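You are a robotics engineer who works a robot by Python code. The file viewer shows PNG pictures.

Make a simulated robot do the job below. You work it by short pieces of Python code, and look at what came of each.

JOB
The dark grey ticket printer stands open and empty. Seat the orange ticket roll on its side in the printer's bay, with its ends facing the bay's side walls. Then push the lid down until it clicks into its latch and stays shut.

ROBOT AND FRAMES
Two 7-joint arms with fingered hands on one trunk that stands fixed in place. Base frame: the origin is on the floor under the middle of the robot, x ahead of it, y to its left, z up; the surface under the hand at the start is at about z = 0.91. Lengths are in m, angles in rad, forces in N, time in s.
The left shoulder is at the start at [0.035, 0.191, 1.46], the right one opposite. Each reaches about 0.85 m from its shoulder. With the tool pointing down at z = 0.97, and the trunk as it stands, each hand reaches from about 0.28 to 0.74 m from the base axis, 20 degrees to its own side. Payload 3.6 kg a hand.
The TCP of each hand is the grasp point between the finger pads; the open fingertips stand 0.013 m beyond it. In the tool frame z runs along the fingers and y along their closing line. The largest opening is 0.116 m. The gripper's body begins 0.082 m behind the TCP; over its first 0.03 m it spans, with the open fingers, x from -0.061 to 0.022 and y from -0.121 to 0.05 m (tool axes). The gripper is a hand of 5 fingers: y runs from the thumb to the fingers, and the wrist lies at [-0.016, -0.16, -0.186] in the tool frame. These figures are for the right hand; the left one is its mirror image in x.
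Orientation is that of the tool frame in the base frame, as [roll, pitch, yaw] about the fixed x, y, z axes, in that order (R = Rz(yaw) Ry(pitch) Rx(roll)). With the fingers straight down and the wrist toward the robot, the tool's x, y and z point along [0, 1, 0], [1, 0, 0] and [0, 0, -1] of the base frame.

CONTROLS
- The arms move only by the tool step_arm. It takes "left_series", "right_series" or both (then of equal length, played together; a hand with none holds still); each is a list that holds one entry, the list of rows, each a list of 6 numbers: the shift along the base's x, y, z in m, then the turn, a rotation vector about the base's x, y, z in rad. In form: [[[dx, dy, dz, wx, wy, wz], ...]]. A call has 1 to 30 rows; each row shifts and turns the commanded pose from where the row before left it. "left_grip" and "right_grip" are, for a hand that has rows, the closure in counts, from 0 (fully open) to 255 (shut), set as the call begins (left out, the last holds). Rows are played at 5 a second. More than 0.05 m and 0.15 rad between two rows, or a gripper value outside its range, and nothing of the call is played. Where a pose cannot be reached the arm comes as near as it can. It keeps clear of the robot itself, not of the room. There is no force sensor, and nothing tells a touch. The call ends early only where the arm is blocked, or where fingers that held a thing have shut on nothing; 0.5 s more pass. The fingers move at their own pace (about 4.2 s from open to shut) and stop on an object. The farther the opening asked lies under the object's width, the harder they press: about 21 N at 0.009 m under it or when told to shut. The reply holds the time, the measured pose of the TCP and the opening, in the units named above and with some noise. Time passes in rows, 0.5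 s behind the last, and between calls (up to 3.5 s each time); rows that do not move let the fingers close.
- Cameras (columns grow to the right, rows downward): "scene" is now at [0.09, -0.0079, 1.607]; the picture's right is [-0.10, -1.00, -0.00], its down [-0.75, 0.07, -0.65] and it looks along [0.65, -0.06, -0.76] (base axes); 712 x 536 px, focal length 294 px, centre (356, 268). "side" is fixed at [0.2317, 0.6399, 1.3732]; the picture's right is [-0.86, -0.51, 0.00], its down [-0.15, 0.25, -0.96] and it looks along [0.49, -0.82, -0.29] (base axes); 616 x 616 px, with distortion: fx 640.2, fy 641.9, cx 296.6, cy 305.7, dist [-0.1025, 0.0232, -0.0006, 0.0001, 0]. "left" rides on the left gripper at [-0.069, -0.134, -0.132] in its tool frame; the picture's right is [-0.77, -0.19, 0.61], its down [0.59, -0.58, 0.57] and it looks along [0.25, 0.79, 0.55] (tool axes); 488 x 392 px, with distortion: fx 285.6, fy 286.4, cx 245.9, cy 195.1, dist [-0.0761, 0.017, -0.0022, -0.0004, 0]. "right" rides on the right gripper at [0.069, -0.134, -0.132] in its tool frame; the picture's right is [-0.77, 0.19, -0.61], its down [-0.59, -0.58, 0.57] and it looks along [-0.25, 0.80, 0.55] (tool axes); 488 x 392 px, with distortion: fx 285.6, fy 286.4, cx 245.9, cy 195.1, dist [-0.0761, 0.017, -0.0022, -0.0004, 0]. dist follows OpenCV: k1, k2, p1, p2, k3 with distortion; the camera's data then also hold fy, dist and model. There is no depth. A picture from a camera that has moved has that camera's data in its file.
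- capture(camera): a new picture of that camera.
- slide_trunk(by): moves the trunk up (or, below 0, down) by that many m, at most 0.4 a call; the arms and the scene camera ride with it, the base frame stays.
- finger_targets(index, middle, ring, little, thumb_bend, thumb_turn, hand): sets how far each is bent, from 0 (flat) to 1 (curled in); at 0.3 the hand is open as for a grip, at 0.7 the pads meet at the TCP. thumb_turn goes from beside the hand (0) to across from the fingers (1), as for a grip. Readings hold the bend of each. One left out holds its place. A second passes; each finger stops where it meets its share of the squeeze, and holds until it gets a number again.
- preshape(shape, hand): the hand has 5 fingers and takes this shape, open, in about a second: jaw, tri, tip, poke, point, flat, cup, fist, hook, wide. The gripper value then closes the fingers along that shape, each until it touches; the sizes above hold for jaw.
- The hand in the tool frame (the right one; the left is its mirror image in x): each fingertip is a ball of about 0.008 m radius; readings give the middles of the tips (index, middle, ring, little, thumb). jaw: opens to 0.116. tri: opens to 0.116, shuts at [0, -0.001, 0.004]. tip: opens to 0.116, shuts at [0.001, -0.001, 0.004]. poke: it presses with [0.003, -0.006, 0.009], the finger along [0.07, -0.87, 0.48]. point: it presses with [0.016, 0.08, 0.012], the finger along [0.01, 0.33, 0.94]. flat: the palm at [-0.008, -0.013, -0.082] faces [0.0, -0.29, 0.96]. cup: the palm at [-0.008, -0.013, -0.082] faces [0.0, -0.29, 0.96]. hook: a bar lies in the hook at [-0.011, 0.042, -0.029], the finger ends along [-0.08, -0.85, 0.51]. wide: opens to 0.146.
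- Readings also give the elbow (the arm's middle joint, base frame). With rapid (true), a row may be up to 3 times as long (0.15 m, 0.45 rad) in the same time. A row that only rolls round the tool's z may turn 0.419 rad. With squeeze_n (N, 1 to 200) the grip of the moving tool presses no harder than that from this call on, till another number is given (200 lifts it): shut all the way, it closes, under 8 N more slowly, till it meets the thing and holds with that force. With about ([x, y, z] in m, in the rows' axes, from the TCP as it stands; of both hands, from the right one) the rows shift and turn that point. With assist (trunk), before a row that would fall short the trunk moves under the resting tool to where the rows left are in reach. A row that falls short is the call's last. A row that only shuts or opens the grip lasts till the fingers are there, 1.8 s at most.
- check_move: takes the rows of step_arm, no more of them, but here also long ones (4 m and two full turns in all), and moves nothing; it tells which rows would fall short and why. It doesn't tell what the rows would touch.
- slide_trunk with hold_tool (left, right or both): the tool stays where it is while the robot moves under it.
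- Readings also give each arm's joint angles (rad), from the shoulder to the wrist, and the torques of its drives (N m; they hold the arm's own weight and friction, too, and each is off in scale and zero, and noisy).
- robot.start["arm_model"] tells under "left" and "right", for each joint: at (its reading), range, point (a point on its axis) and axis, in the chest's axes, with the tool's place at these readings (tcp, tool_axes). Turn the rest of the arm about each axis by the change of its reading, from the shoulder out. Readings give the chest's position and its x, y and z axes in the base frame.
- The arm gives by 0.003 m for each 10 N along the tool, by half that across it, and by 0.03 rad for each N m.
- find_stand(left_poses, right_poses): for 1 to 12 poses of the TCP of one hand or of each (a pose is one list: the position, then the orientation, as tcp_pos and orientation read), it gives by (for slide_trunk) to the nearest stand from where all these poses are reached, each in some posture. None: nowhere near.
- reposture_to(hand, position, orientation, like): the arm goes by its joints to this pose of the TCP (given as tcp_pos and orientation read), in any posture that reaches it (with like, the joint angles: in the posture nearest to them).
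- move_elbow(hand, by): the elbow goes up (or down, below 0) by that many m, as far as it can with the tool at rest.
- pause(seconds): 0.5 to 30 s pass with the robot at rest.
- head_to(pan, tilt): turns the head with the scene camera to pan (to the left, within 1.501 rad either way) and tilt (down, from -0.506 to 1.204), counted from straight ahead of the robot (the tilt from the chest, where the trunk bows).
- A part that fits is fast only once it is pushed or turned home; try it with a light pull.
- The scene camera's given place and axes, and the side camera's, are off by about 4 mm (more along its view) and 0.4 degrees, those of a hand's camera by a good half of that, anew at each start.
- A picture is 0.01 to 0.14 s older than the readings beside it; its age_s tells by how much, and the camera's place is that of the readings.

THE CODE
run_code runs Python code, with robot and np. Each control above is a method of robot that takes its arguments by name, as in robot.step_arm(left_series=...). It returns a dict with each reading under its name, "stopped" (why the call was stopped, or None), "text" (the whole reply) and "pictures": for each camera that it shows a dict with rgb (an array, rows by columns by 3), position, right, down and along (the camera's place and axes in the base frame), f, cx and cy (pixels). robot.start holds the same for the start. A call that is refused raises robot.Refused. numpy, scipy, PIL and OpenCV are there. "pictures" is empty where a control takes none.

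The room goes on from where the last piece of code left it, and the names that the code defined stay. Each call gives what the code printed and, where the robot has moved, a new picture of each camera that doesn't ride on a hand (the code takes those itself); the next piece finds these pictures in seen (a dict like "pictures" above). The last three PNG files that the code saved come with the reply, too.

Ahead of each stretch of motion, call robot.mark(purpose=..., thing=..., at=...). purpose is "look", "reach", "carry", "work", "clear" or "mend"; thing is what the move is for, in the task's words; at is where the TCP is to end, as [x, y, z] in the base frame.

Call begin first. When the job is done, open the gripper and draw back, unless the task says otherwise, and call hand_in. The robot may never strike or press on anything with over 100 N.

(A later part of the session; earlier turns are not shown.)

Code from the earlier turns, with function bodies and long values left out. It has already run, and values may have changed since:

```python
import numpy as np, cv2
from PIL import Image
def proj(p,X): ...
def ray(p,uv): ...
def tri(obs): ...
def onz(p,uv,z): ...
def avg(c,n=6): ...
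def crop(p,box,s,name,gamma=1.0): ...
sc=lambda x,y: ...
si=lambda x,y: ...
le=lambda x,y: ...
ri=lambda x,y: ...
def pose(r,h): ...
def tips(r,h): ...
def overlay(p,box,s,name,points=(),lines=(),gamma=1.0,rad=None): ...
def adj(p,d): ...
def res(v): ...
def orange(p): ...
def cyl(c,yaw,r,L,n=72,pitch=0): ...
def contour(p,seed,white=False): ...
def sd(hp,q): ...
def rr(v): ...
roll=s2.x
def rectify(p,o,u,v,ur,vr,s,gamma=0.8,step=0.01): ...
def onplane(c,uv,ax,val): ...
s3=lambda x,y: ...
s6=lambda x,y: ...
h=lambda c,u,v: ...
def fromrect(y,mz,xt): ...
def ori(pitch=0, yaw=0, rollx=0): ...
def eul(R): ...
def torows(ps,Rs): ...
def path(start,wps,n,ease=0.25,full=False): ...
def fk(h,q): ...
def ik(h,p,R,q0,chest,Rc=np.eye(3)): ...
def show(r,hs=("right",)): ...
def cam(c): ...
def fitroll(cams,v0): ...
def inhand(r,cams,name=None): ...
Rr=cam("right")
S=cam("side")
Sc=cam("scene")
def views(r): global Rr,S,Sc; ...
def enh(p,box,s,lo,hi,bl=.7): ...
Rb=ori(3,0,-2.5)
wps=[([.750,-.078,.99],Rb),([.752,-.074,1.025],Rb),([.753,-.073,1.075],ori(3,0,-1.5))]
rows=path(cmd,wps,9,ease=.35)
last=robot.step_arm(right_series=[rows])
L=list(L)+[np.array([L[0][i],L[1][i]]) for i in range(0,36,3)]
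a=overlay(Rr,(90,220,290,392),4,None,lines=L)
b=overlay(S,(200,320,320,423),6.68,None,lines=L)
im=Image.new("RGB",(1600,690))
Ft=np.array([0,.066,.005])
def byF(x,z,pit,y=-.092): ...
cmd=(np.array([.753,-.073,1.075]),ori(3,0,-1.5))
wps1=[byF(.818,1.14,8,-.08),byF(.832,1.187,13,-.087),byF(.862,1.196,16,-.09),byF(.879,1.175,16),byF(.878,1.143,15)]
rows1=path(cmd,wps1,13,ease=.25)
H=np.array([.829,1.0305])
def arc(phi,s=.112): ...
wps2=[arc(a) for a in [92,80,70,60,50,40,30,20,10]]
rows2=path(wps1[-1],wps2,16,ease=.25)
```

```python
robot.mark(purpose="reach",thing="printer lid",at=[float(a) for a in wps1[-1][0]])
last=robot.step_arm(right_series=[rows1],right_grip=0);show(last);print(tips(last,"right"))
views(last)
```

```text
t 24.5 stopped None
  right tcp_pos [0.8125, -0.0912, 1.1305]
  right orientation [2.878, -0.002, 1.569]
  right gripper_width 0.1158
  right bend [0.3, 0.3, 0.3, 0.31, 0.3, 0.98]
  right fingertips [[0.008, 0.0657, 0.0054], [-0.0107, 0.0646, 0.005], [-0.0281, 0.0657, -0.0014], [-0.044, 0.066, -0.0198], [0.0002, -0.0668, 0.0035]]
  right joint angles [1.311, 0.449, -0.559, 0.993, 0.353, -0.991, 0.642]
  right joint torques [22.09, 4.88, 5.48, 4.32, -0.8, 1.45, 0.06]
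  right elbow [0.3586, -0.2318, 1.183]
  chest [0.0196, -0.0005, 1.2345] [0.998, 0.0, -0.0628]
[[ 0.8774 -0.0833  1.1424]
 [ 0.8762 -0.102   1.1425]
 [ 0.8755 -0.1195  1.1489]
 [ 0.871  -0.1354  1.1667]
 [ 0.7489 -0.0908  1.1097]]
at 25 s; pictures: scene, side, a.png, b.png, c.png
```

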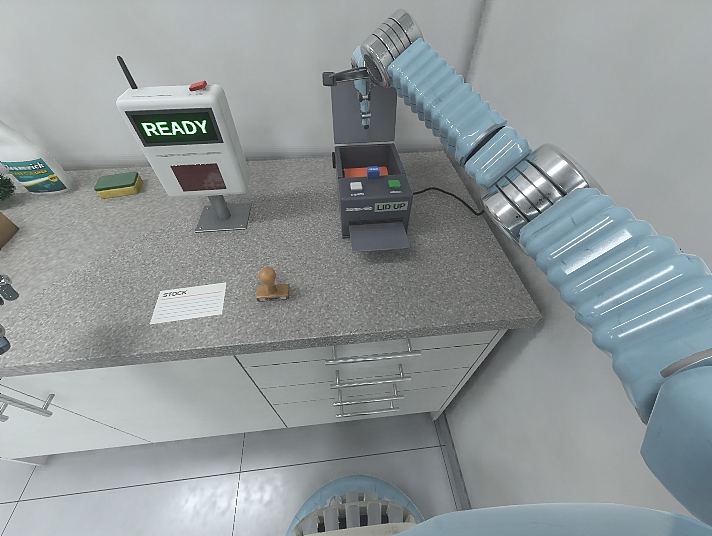

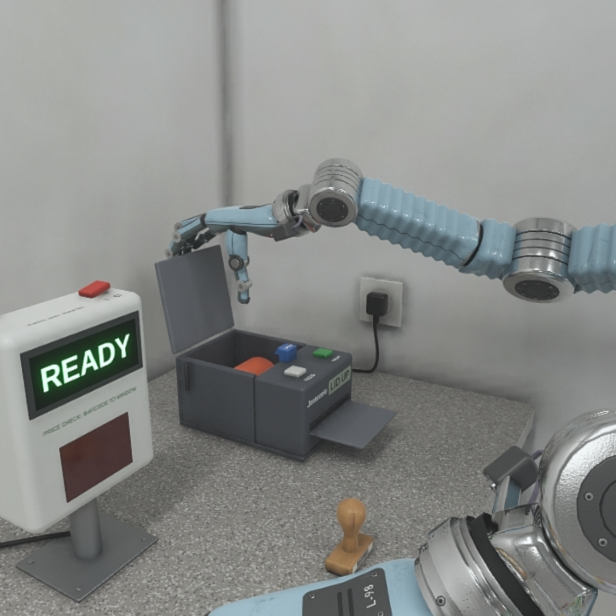

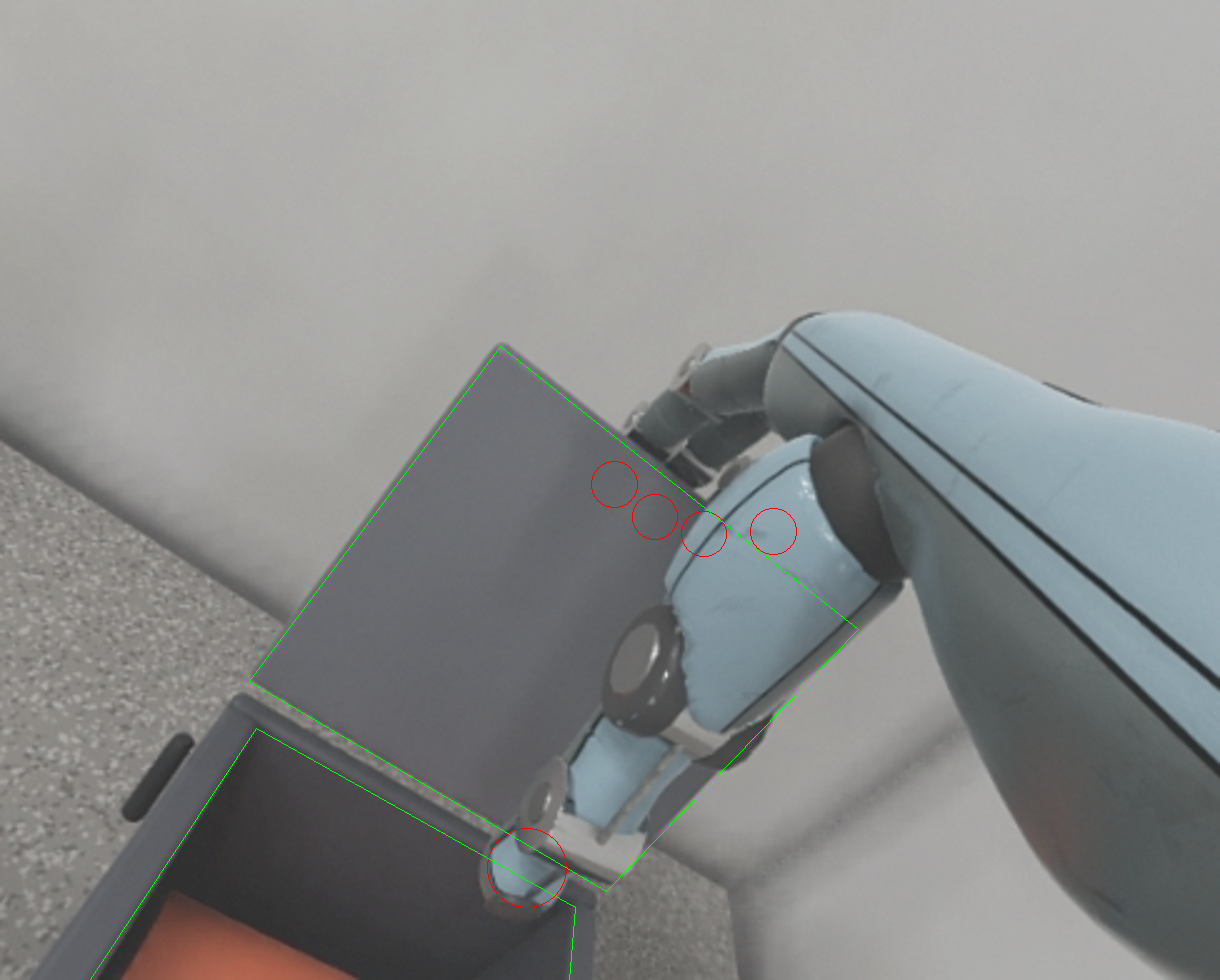

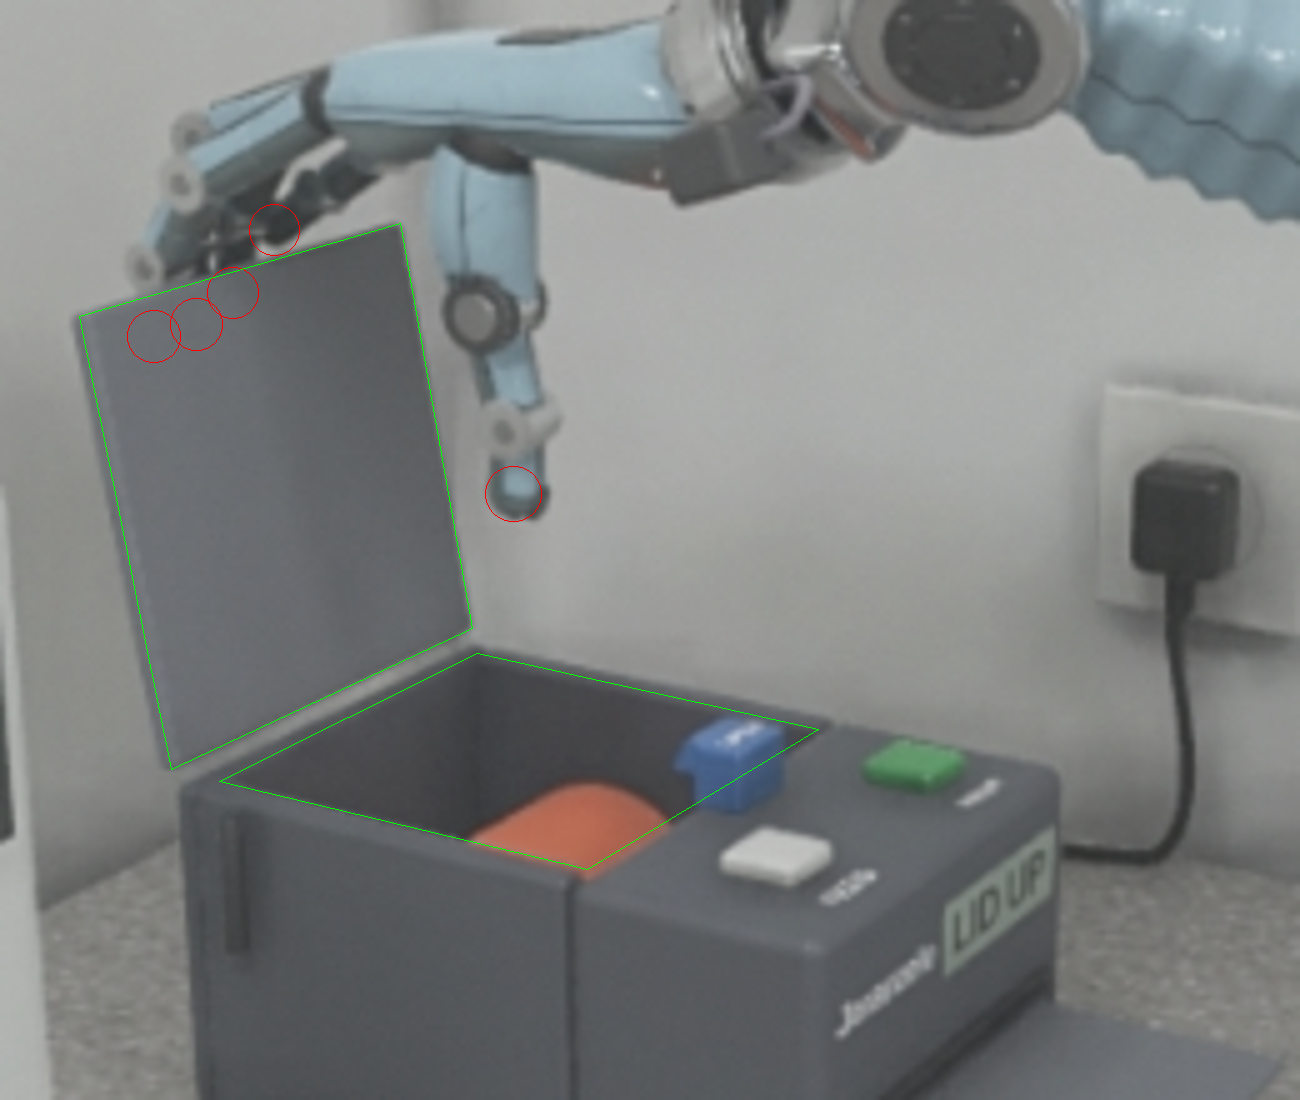

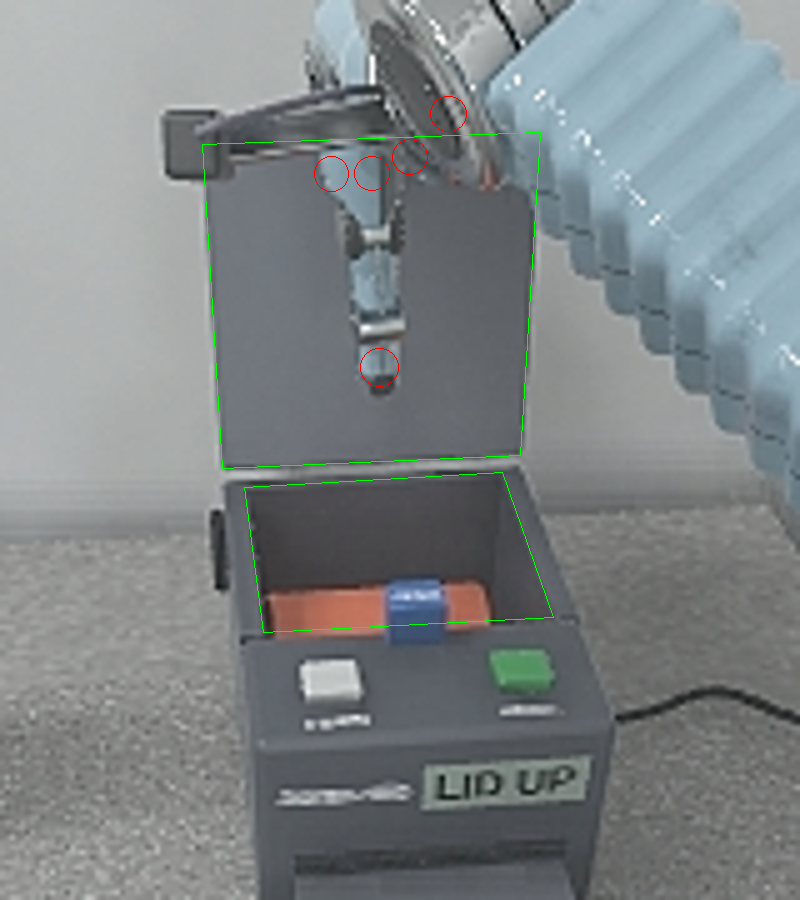

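```python
robot.mark(purpose="work",thing="printer lid",at=[float(a) for a in arc(0)[0]])
rows2=path(wps1[-1],wps2,18,ease=.25)
last=robot.step_arm(right_series=[rows2]);show(last);print(tips(last,"right"), wps2[-1][0])
views(last)
```

```text
t 28.4 stopped None
  right tcp_pos [0.6533, -0.0922, 1.0663]
  right orientation [-3.114, -0.003, 1.563]
  right gripper_width 0.1157
  right bend [0.3, 0.3, 0.3, 0.31, 0.3, 0.98]
  right fingertips [[0.0077, 0.0649, 0.0049], [-0.011, 0.0665, 0.0053], [-0.0281, 0.0657, -0.0014], [-0.0429, 0.0658, -0.019], [0.0002, -0.0668, 0.0035]]
  right joint angles [1.052, 0.586, -0.531, 1.658, 0.489, -1.55, 0.778]
  right joint torques [18.81, 4.07, 6.95, 2.74, -0.8, 1.0, -0.03]
  right elbow [0.328, -0.299, 1.1233]
  chest [0.0195, -0.0005, 1.2347] [0.998, 0.0, -0.0627]
[[ 0.7181 -0.085   1.0596]
 [ 0.7195 -0.1037  1.0591]
 [ 0.7188 -0.1208  1.0658]
 [ 0.7193 -0.1357  1.0833]
 [ 0.5864 -0.0915  1.0646]] [ 0.6547 -0.092   1.0673]
at 28 s; pictures: scene, side, a.png, b.png, c.png
```

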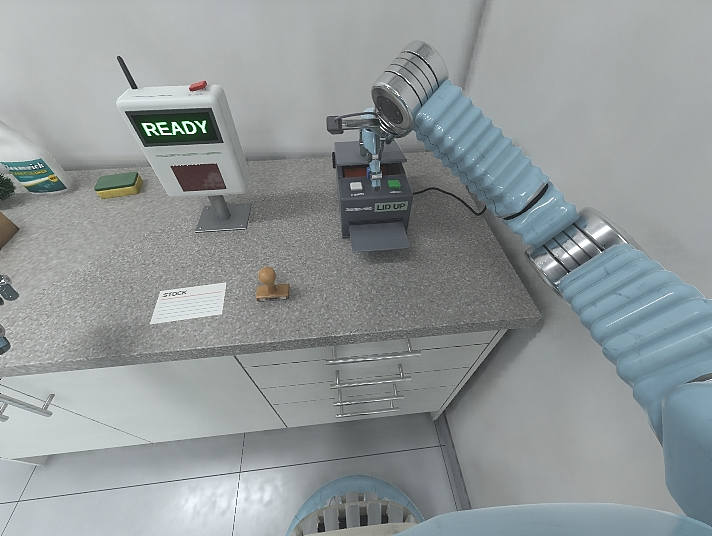

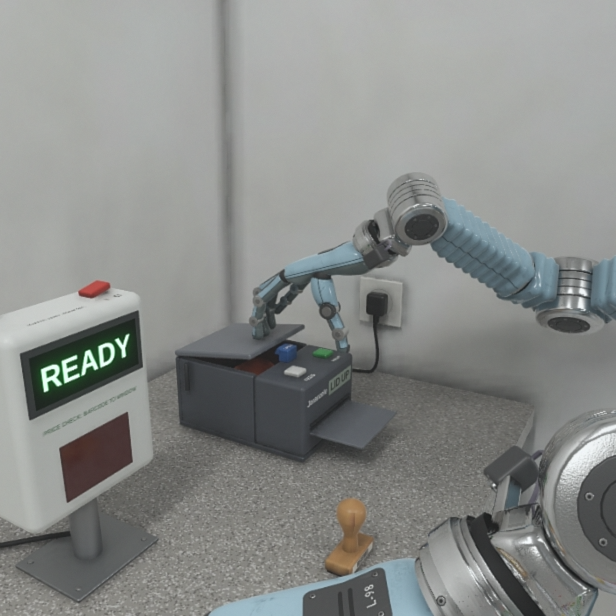

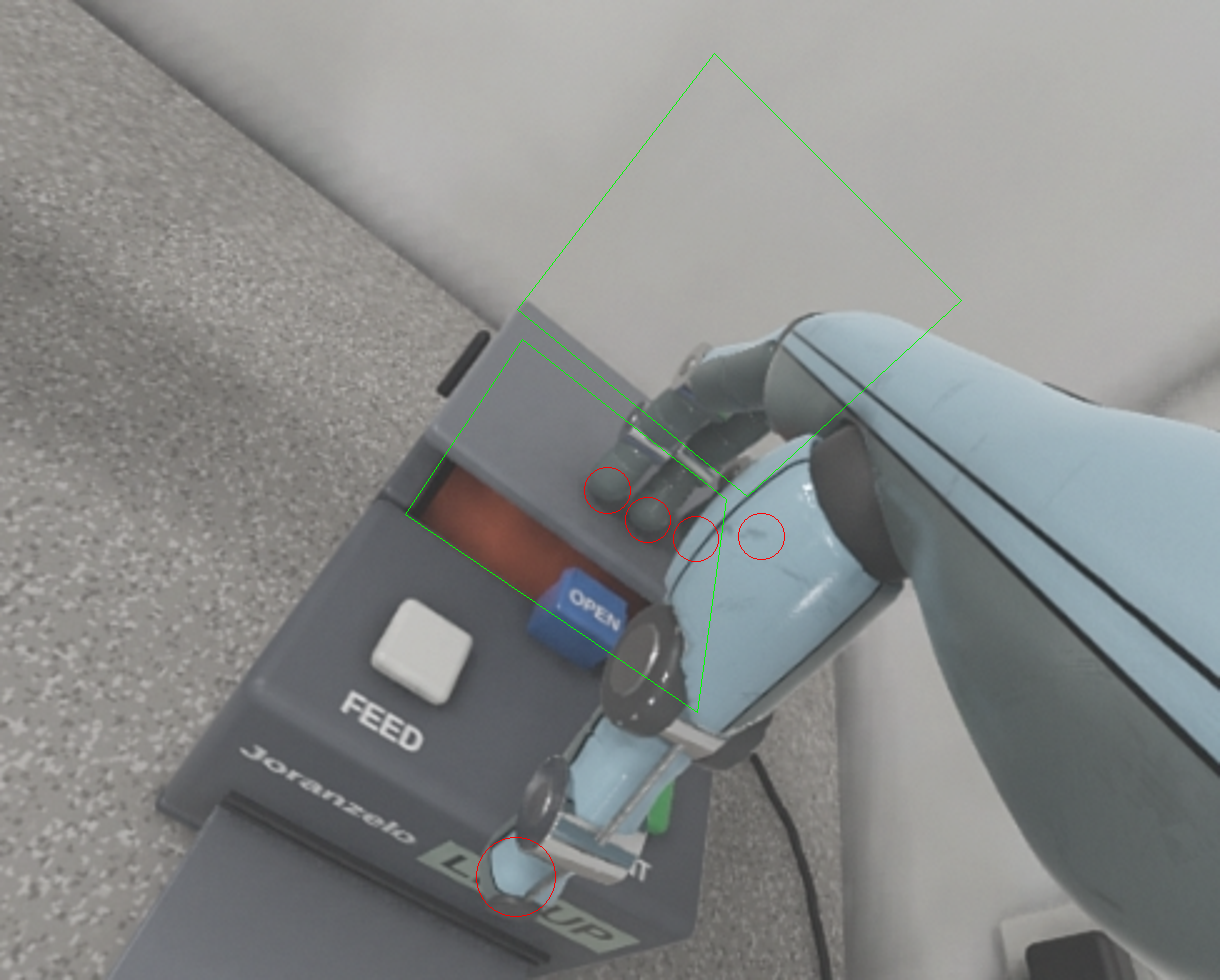

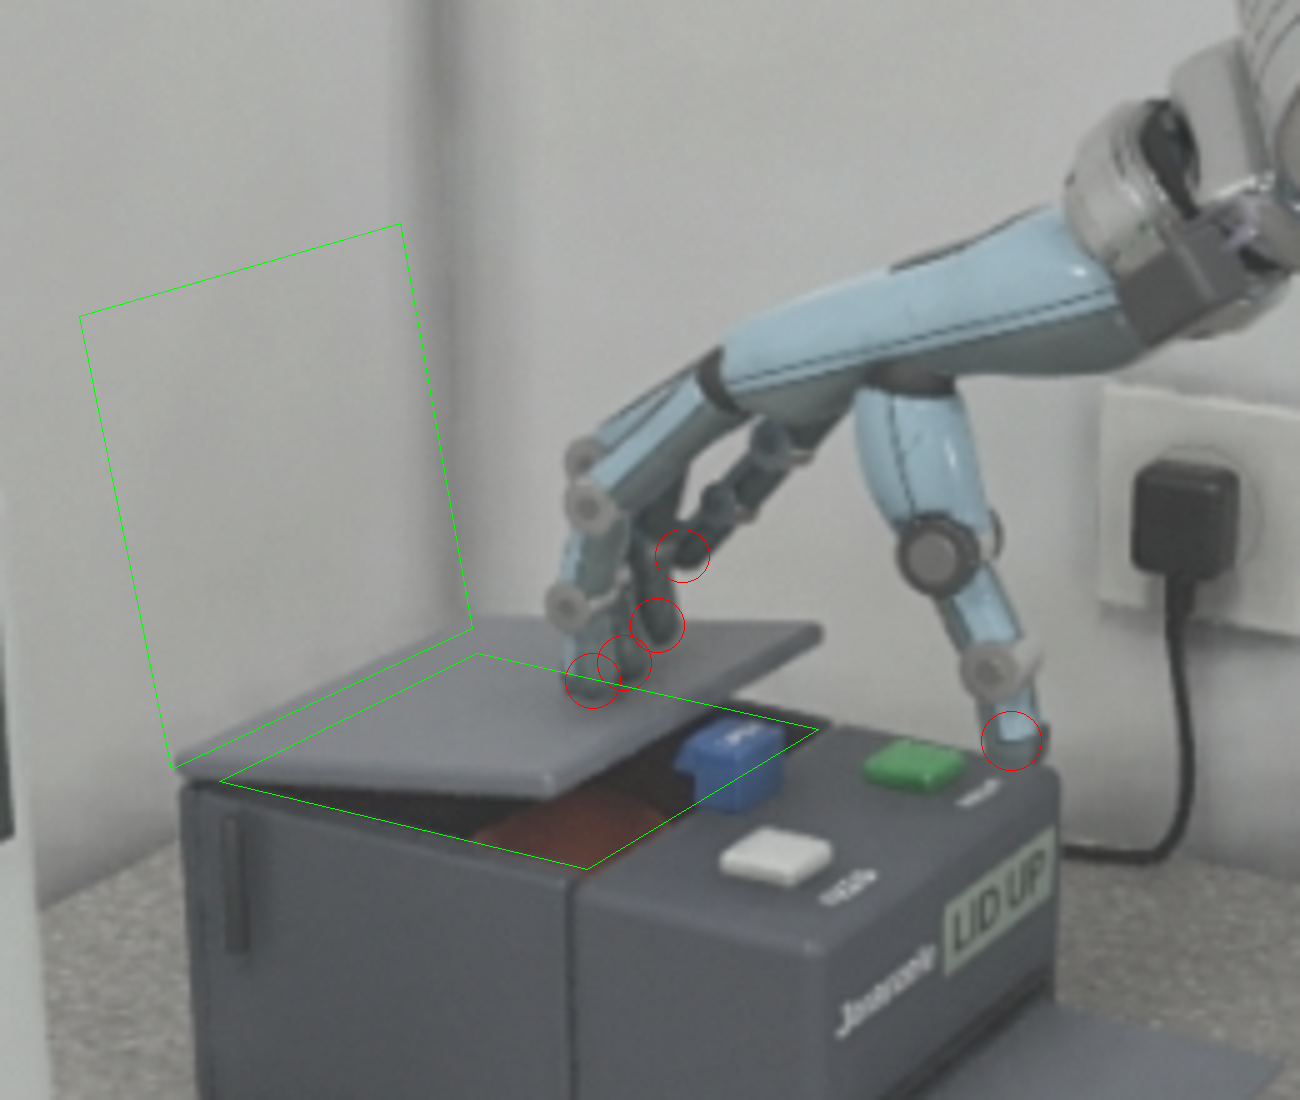

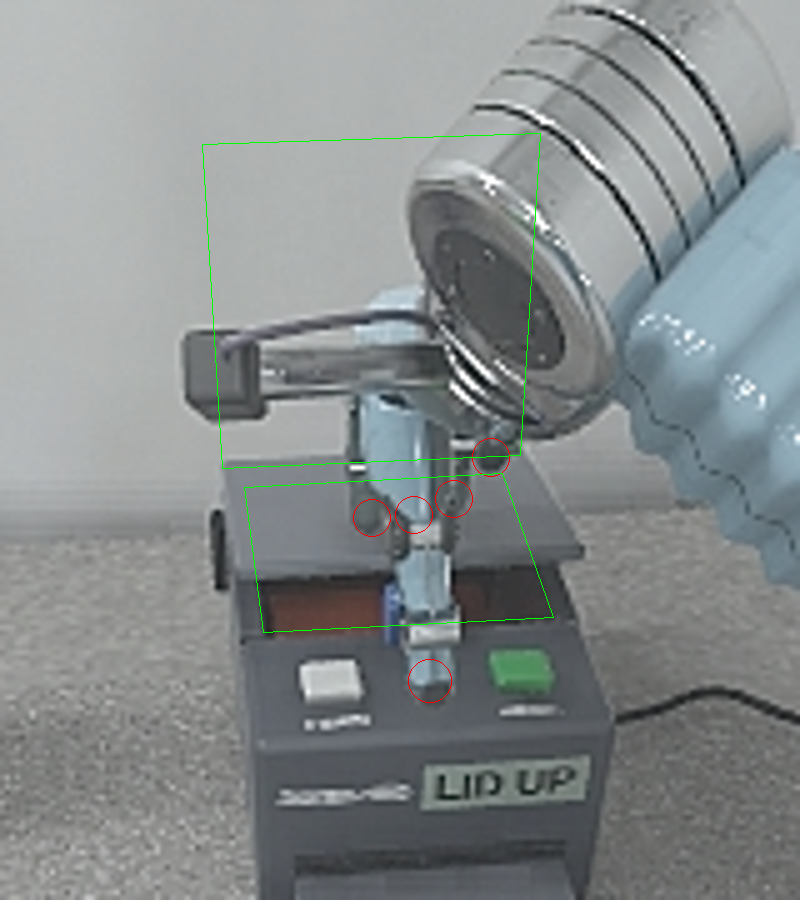

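```python
tgt=byF(.717,1.037,-3)
rows=path(wps2[-1],[tgt],7,ease=.3);cmd=tgt
last=robot.step_arm(right_series=[rows]);show(last);print(tips(last,"right"),tgt[0])
def views2():
    global Rr,S,Sc
    Rr=cam("right");S=cam("side");Sc=cam("scene")
    overlay(Rr,(40,100,340,392),4,"a.png",gamma=.8)
    overlay(S,(165,290,375,430),6,"b.png",gamma=.8)
    overlay(Sc,(320,120,430,230),8,"c.png",gamma=.8)
views2()
```

```text
t 30.2 stopped None
  right tcp_pos [0.6496, -0.0914, 1.0501]
  right orientation [-3.107, 0.0, 1.563]
  right gripper_width 0.1157
  right bend [0.3, 0.3, 0.3, 0.31, 0.3, 0.98]
  right fingertips [[0.0077, 0.0649, 0.0049], [-0.0101, 0.0656, 0.0037], [-0.0281, 0.0657, -0.0014], [-0.0429, 0.0658, -0.019], [0.0002, -0.0668, 0.0035]]
  right joint angles [1.021, 0.579, -0.543, 1.66, 0.469, -1.531, 0.784]
  right joint torques [13.72, 4.24, 4.84, 1.7, -0.11, 0.3, -0.05]
  right elbow [0.3217, -0.2995, 1.1142]
  chest [0.0186, -0.0005, 1.2358] [0.9981, -0.0002, -0.0619]
[[ 0.7143 -0.0842  1.043 ]
 [ 0.715  -0.102   1.0441]
 [ 0.7151 -0.12    1.0492]
 [ 0.7157 -0.1348  1.0668]
 [ 0.5827 -0.0907  1.0489]] [ 0.6514 -0.092   1.0454]
at 30 s; pictures: scene, side, a.png, b.png, c.png
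```

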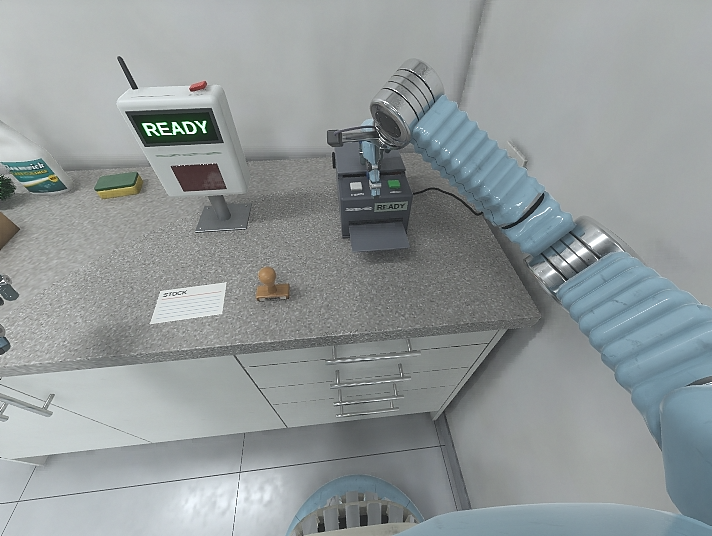

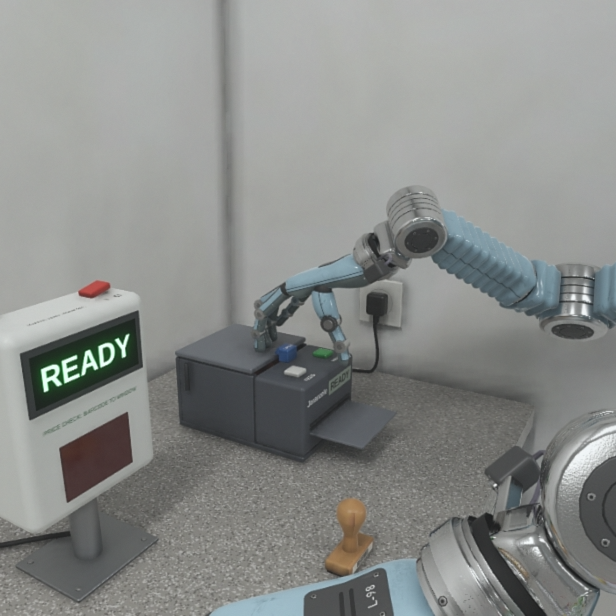

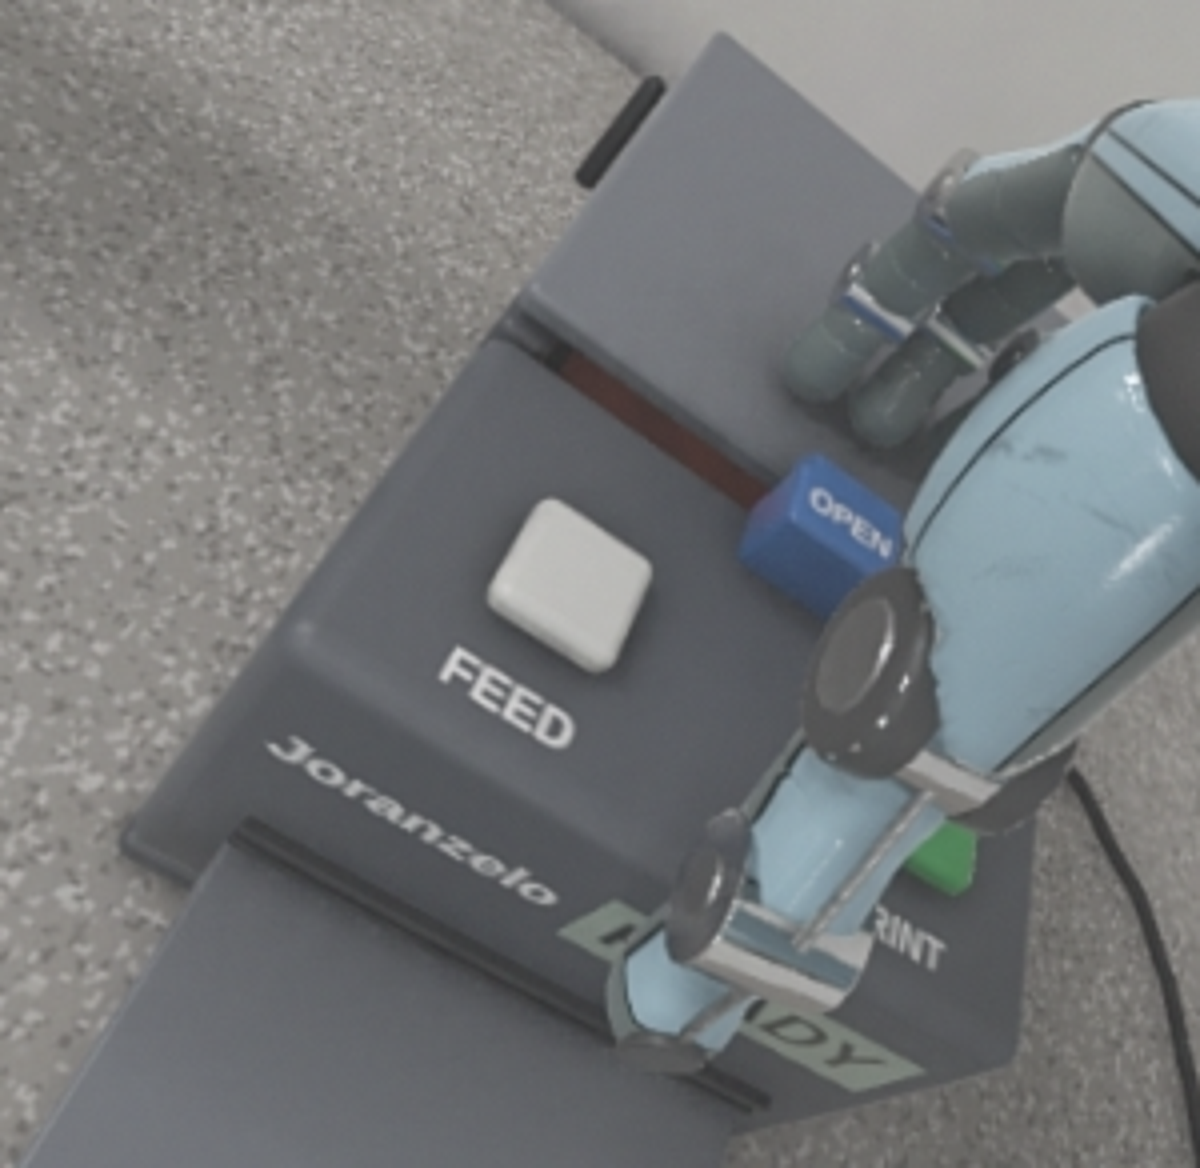

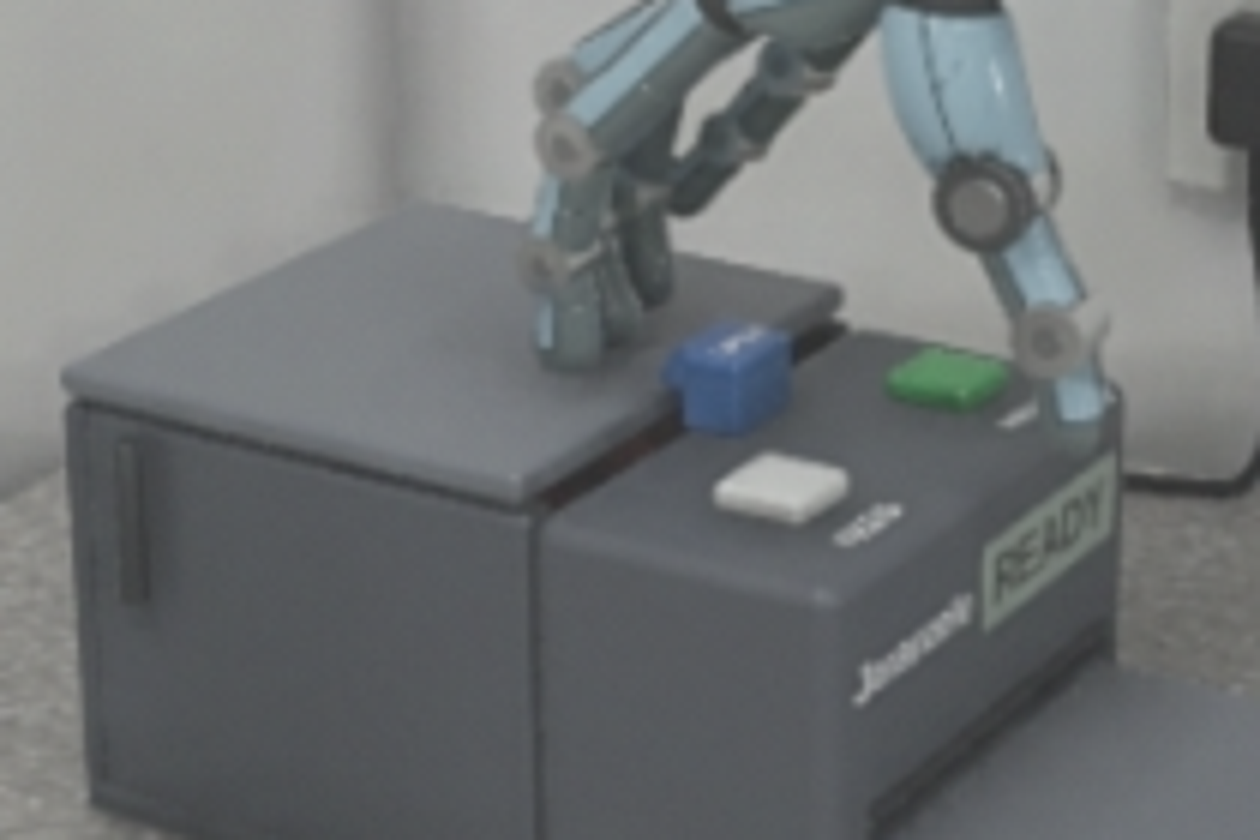

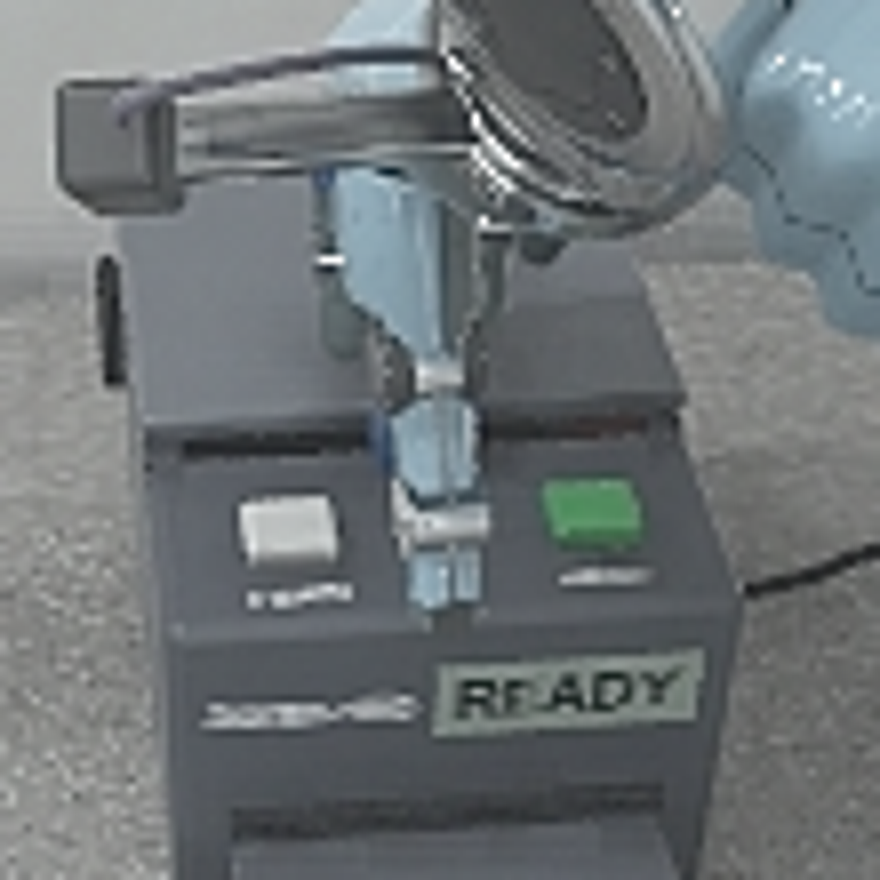

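```python
end=[.625,-.055,1.17]
robot.mark(purpose="clear",thing="printer lid",at=end)
rows=path(cmd,[([.651,-.09,1.09],ori(-2)),(end,ori(0))],9,ease=.35)
c=robot.check_move(right_series=[rows]);print(c["text"])
last=robot.step_arm(right_series=[rows]);show(last)
views2()
a=rectify(S,[0,-0.025,0],[1,0,0],[0,0,1],(.66,.84),(1.005,1.06),6000,step=.01)
b=rectify(S,[0,-0.087,0],[1,0,0],[0,0,1],(.66,.84),(1.005,1.06),6000,step=.01)
Image.fromarray(np.vstack([a,b])).save("c.png")
overlay(Rr,(0,0,488,392),2.5,"a.png",gamma=.8);
```

```text
every row is in reach
right fingertips at the last pose, as now bent (base frame): [[0.689, -0.047, 1.165], [0.69, -0.065, 1.166], [0.69, -0.083, 1.171], [0.689, -0.099, 1.189], [0.557, -0.054, 1.166]]
t 33.0 stopped None
  right tcp_pos [0.6258, -0.0553, 1.1691]
  right orientation [-3.136, -0.004, 1.564]
  right gripper_width 0.1159
  right bend [0.3, 0.3, 0.3, 0.31, 0.3, 0.98]
  right fingertips [[0.0077, 0.0649, 0.0049], [-0.0101, 0.0656, 0.0037], [-0.0281, 0.0657, -0.0014], [-0.0429, 0.0658, -0.019], [0.0002, -0.0668, 0.0035]]
  right joint angles [1.258, 0.555, -0.499, 1.71, 0.559, -1.782, 0.831]
  right joint torques [18.1, 4.55, 6.64, 1.8, -0.98, 1.12, -0.02]
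  right elbow [0.3552, -0.2714, 1.182]
  chest [0.019, 0.0003, 1.2348] [0.998, 0.0, -0.0629]
at 33 s; pictures: scene, side, b.png, c.png, a.png
```

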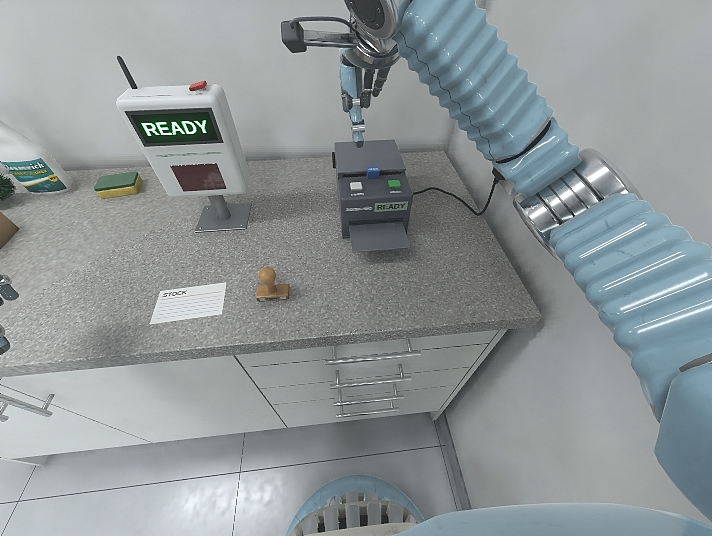

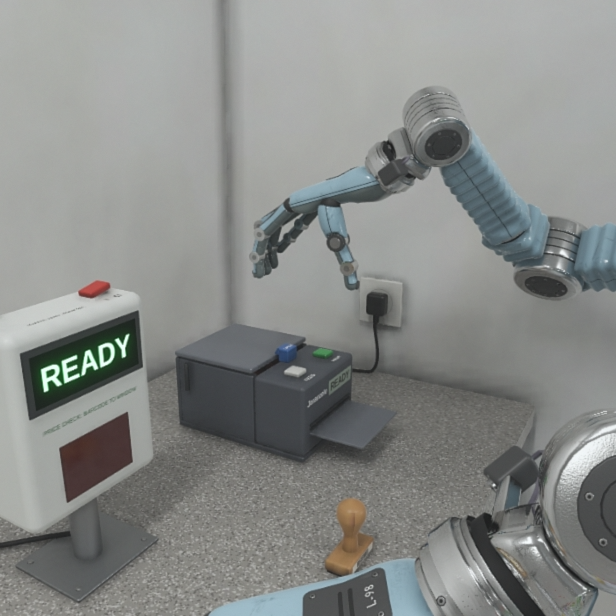

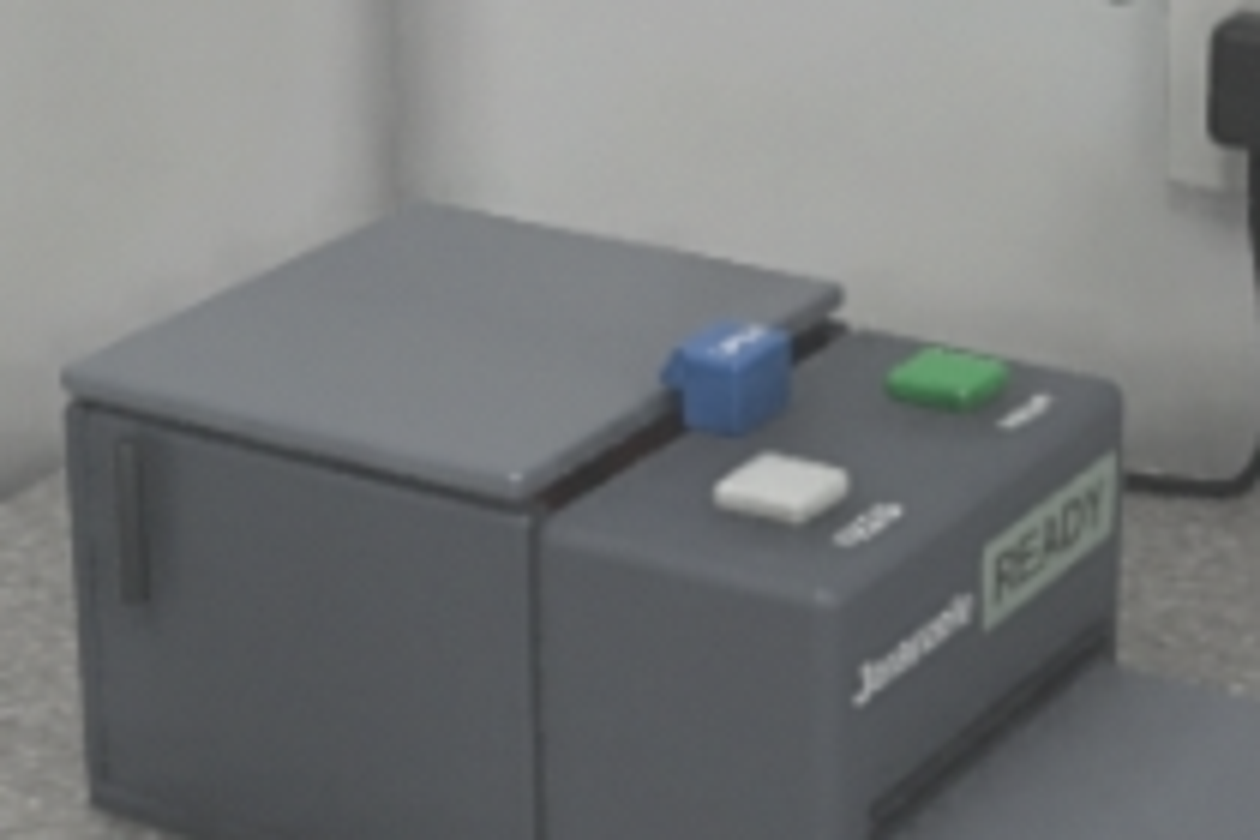

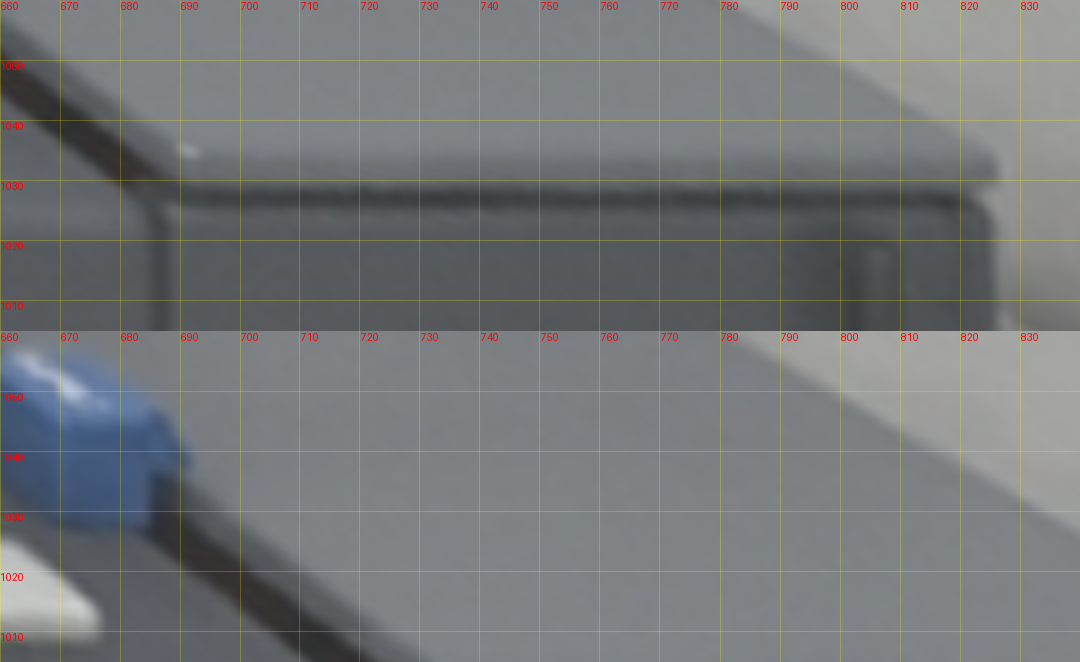

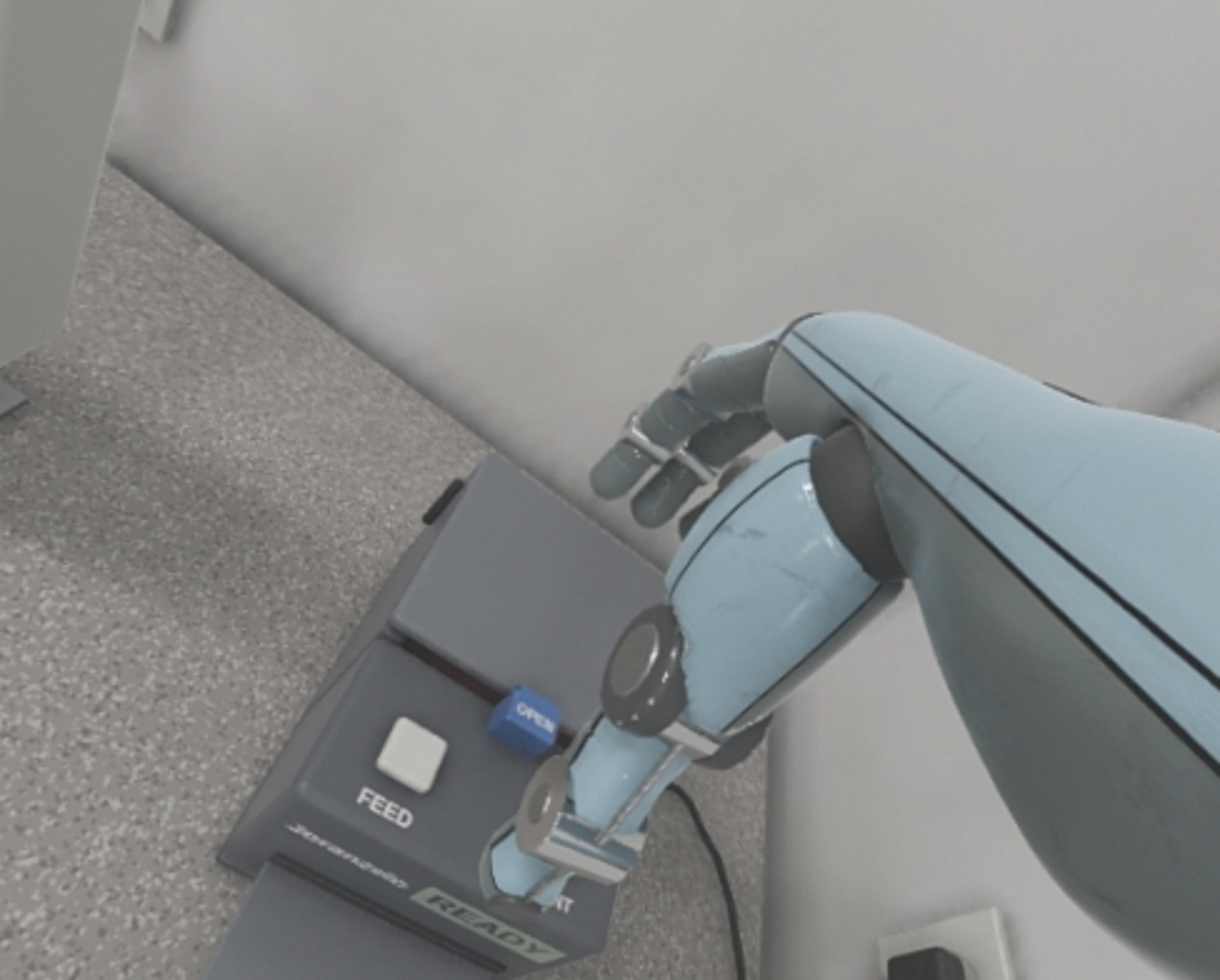

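Request:
hand_in()

```text
Handed in.
```

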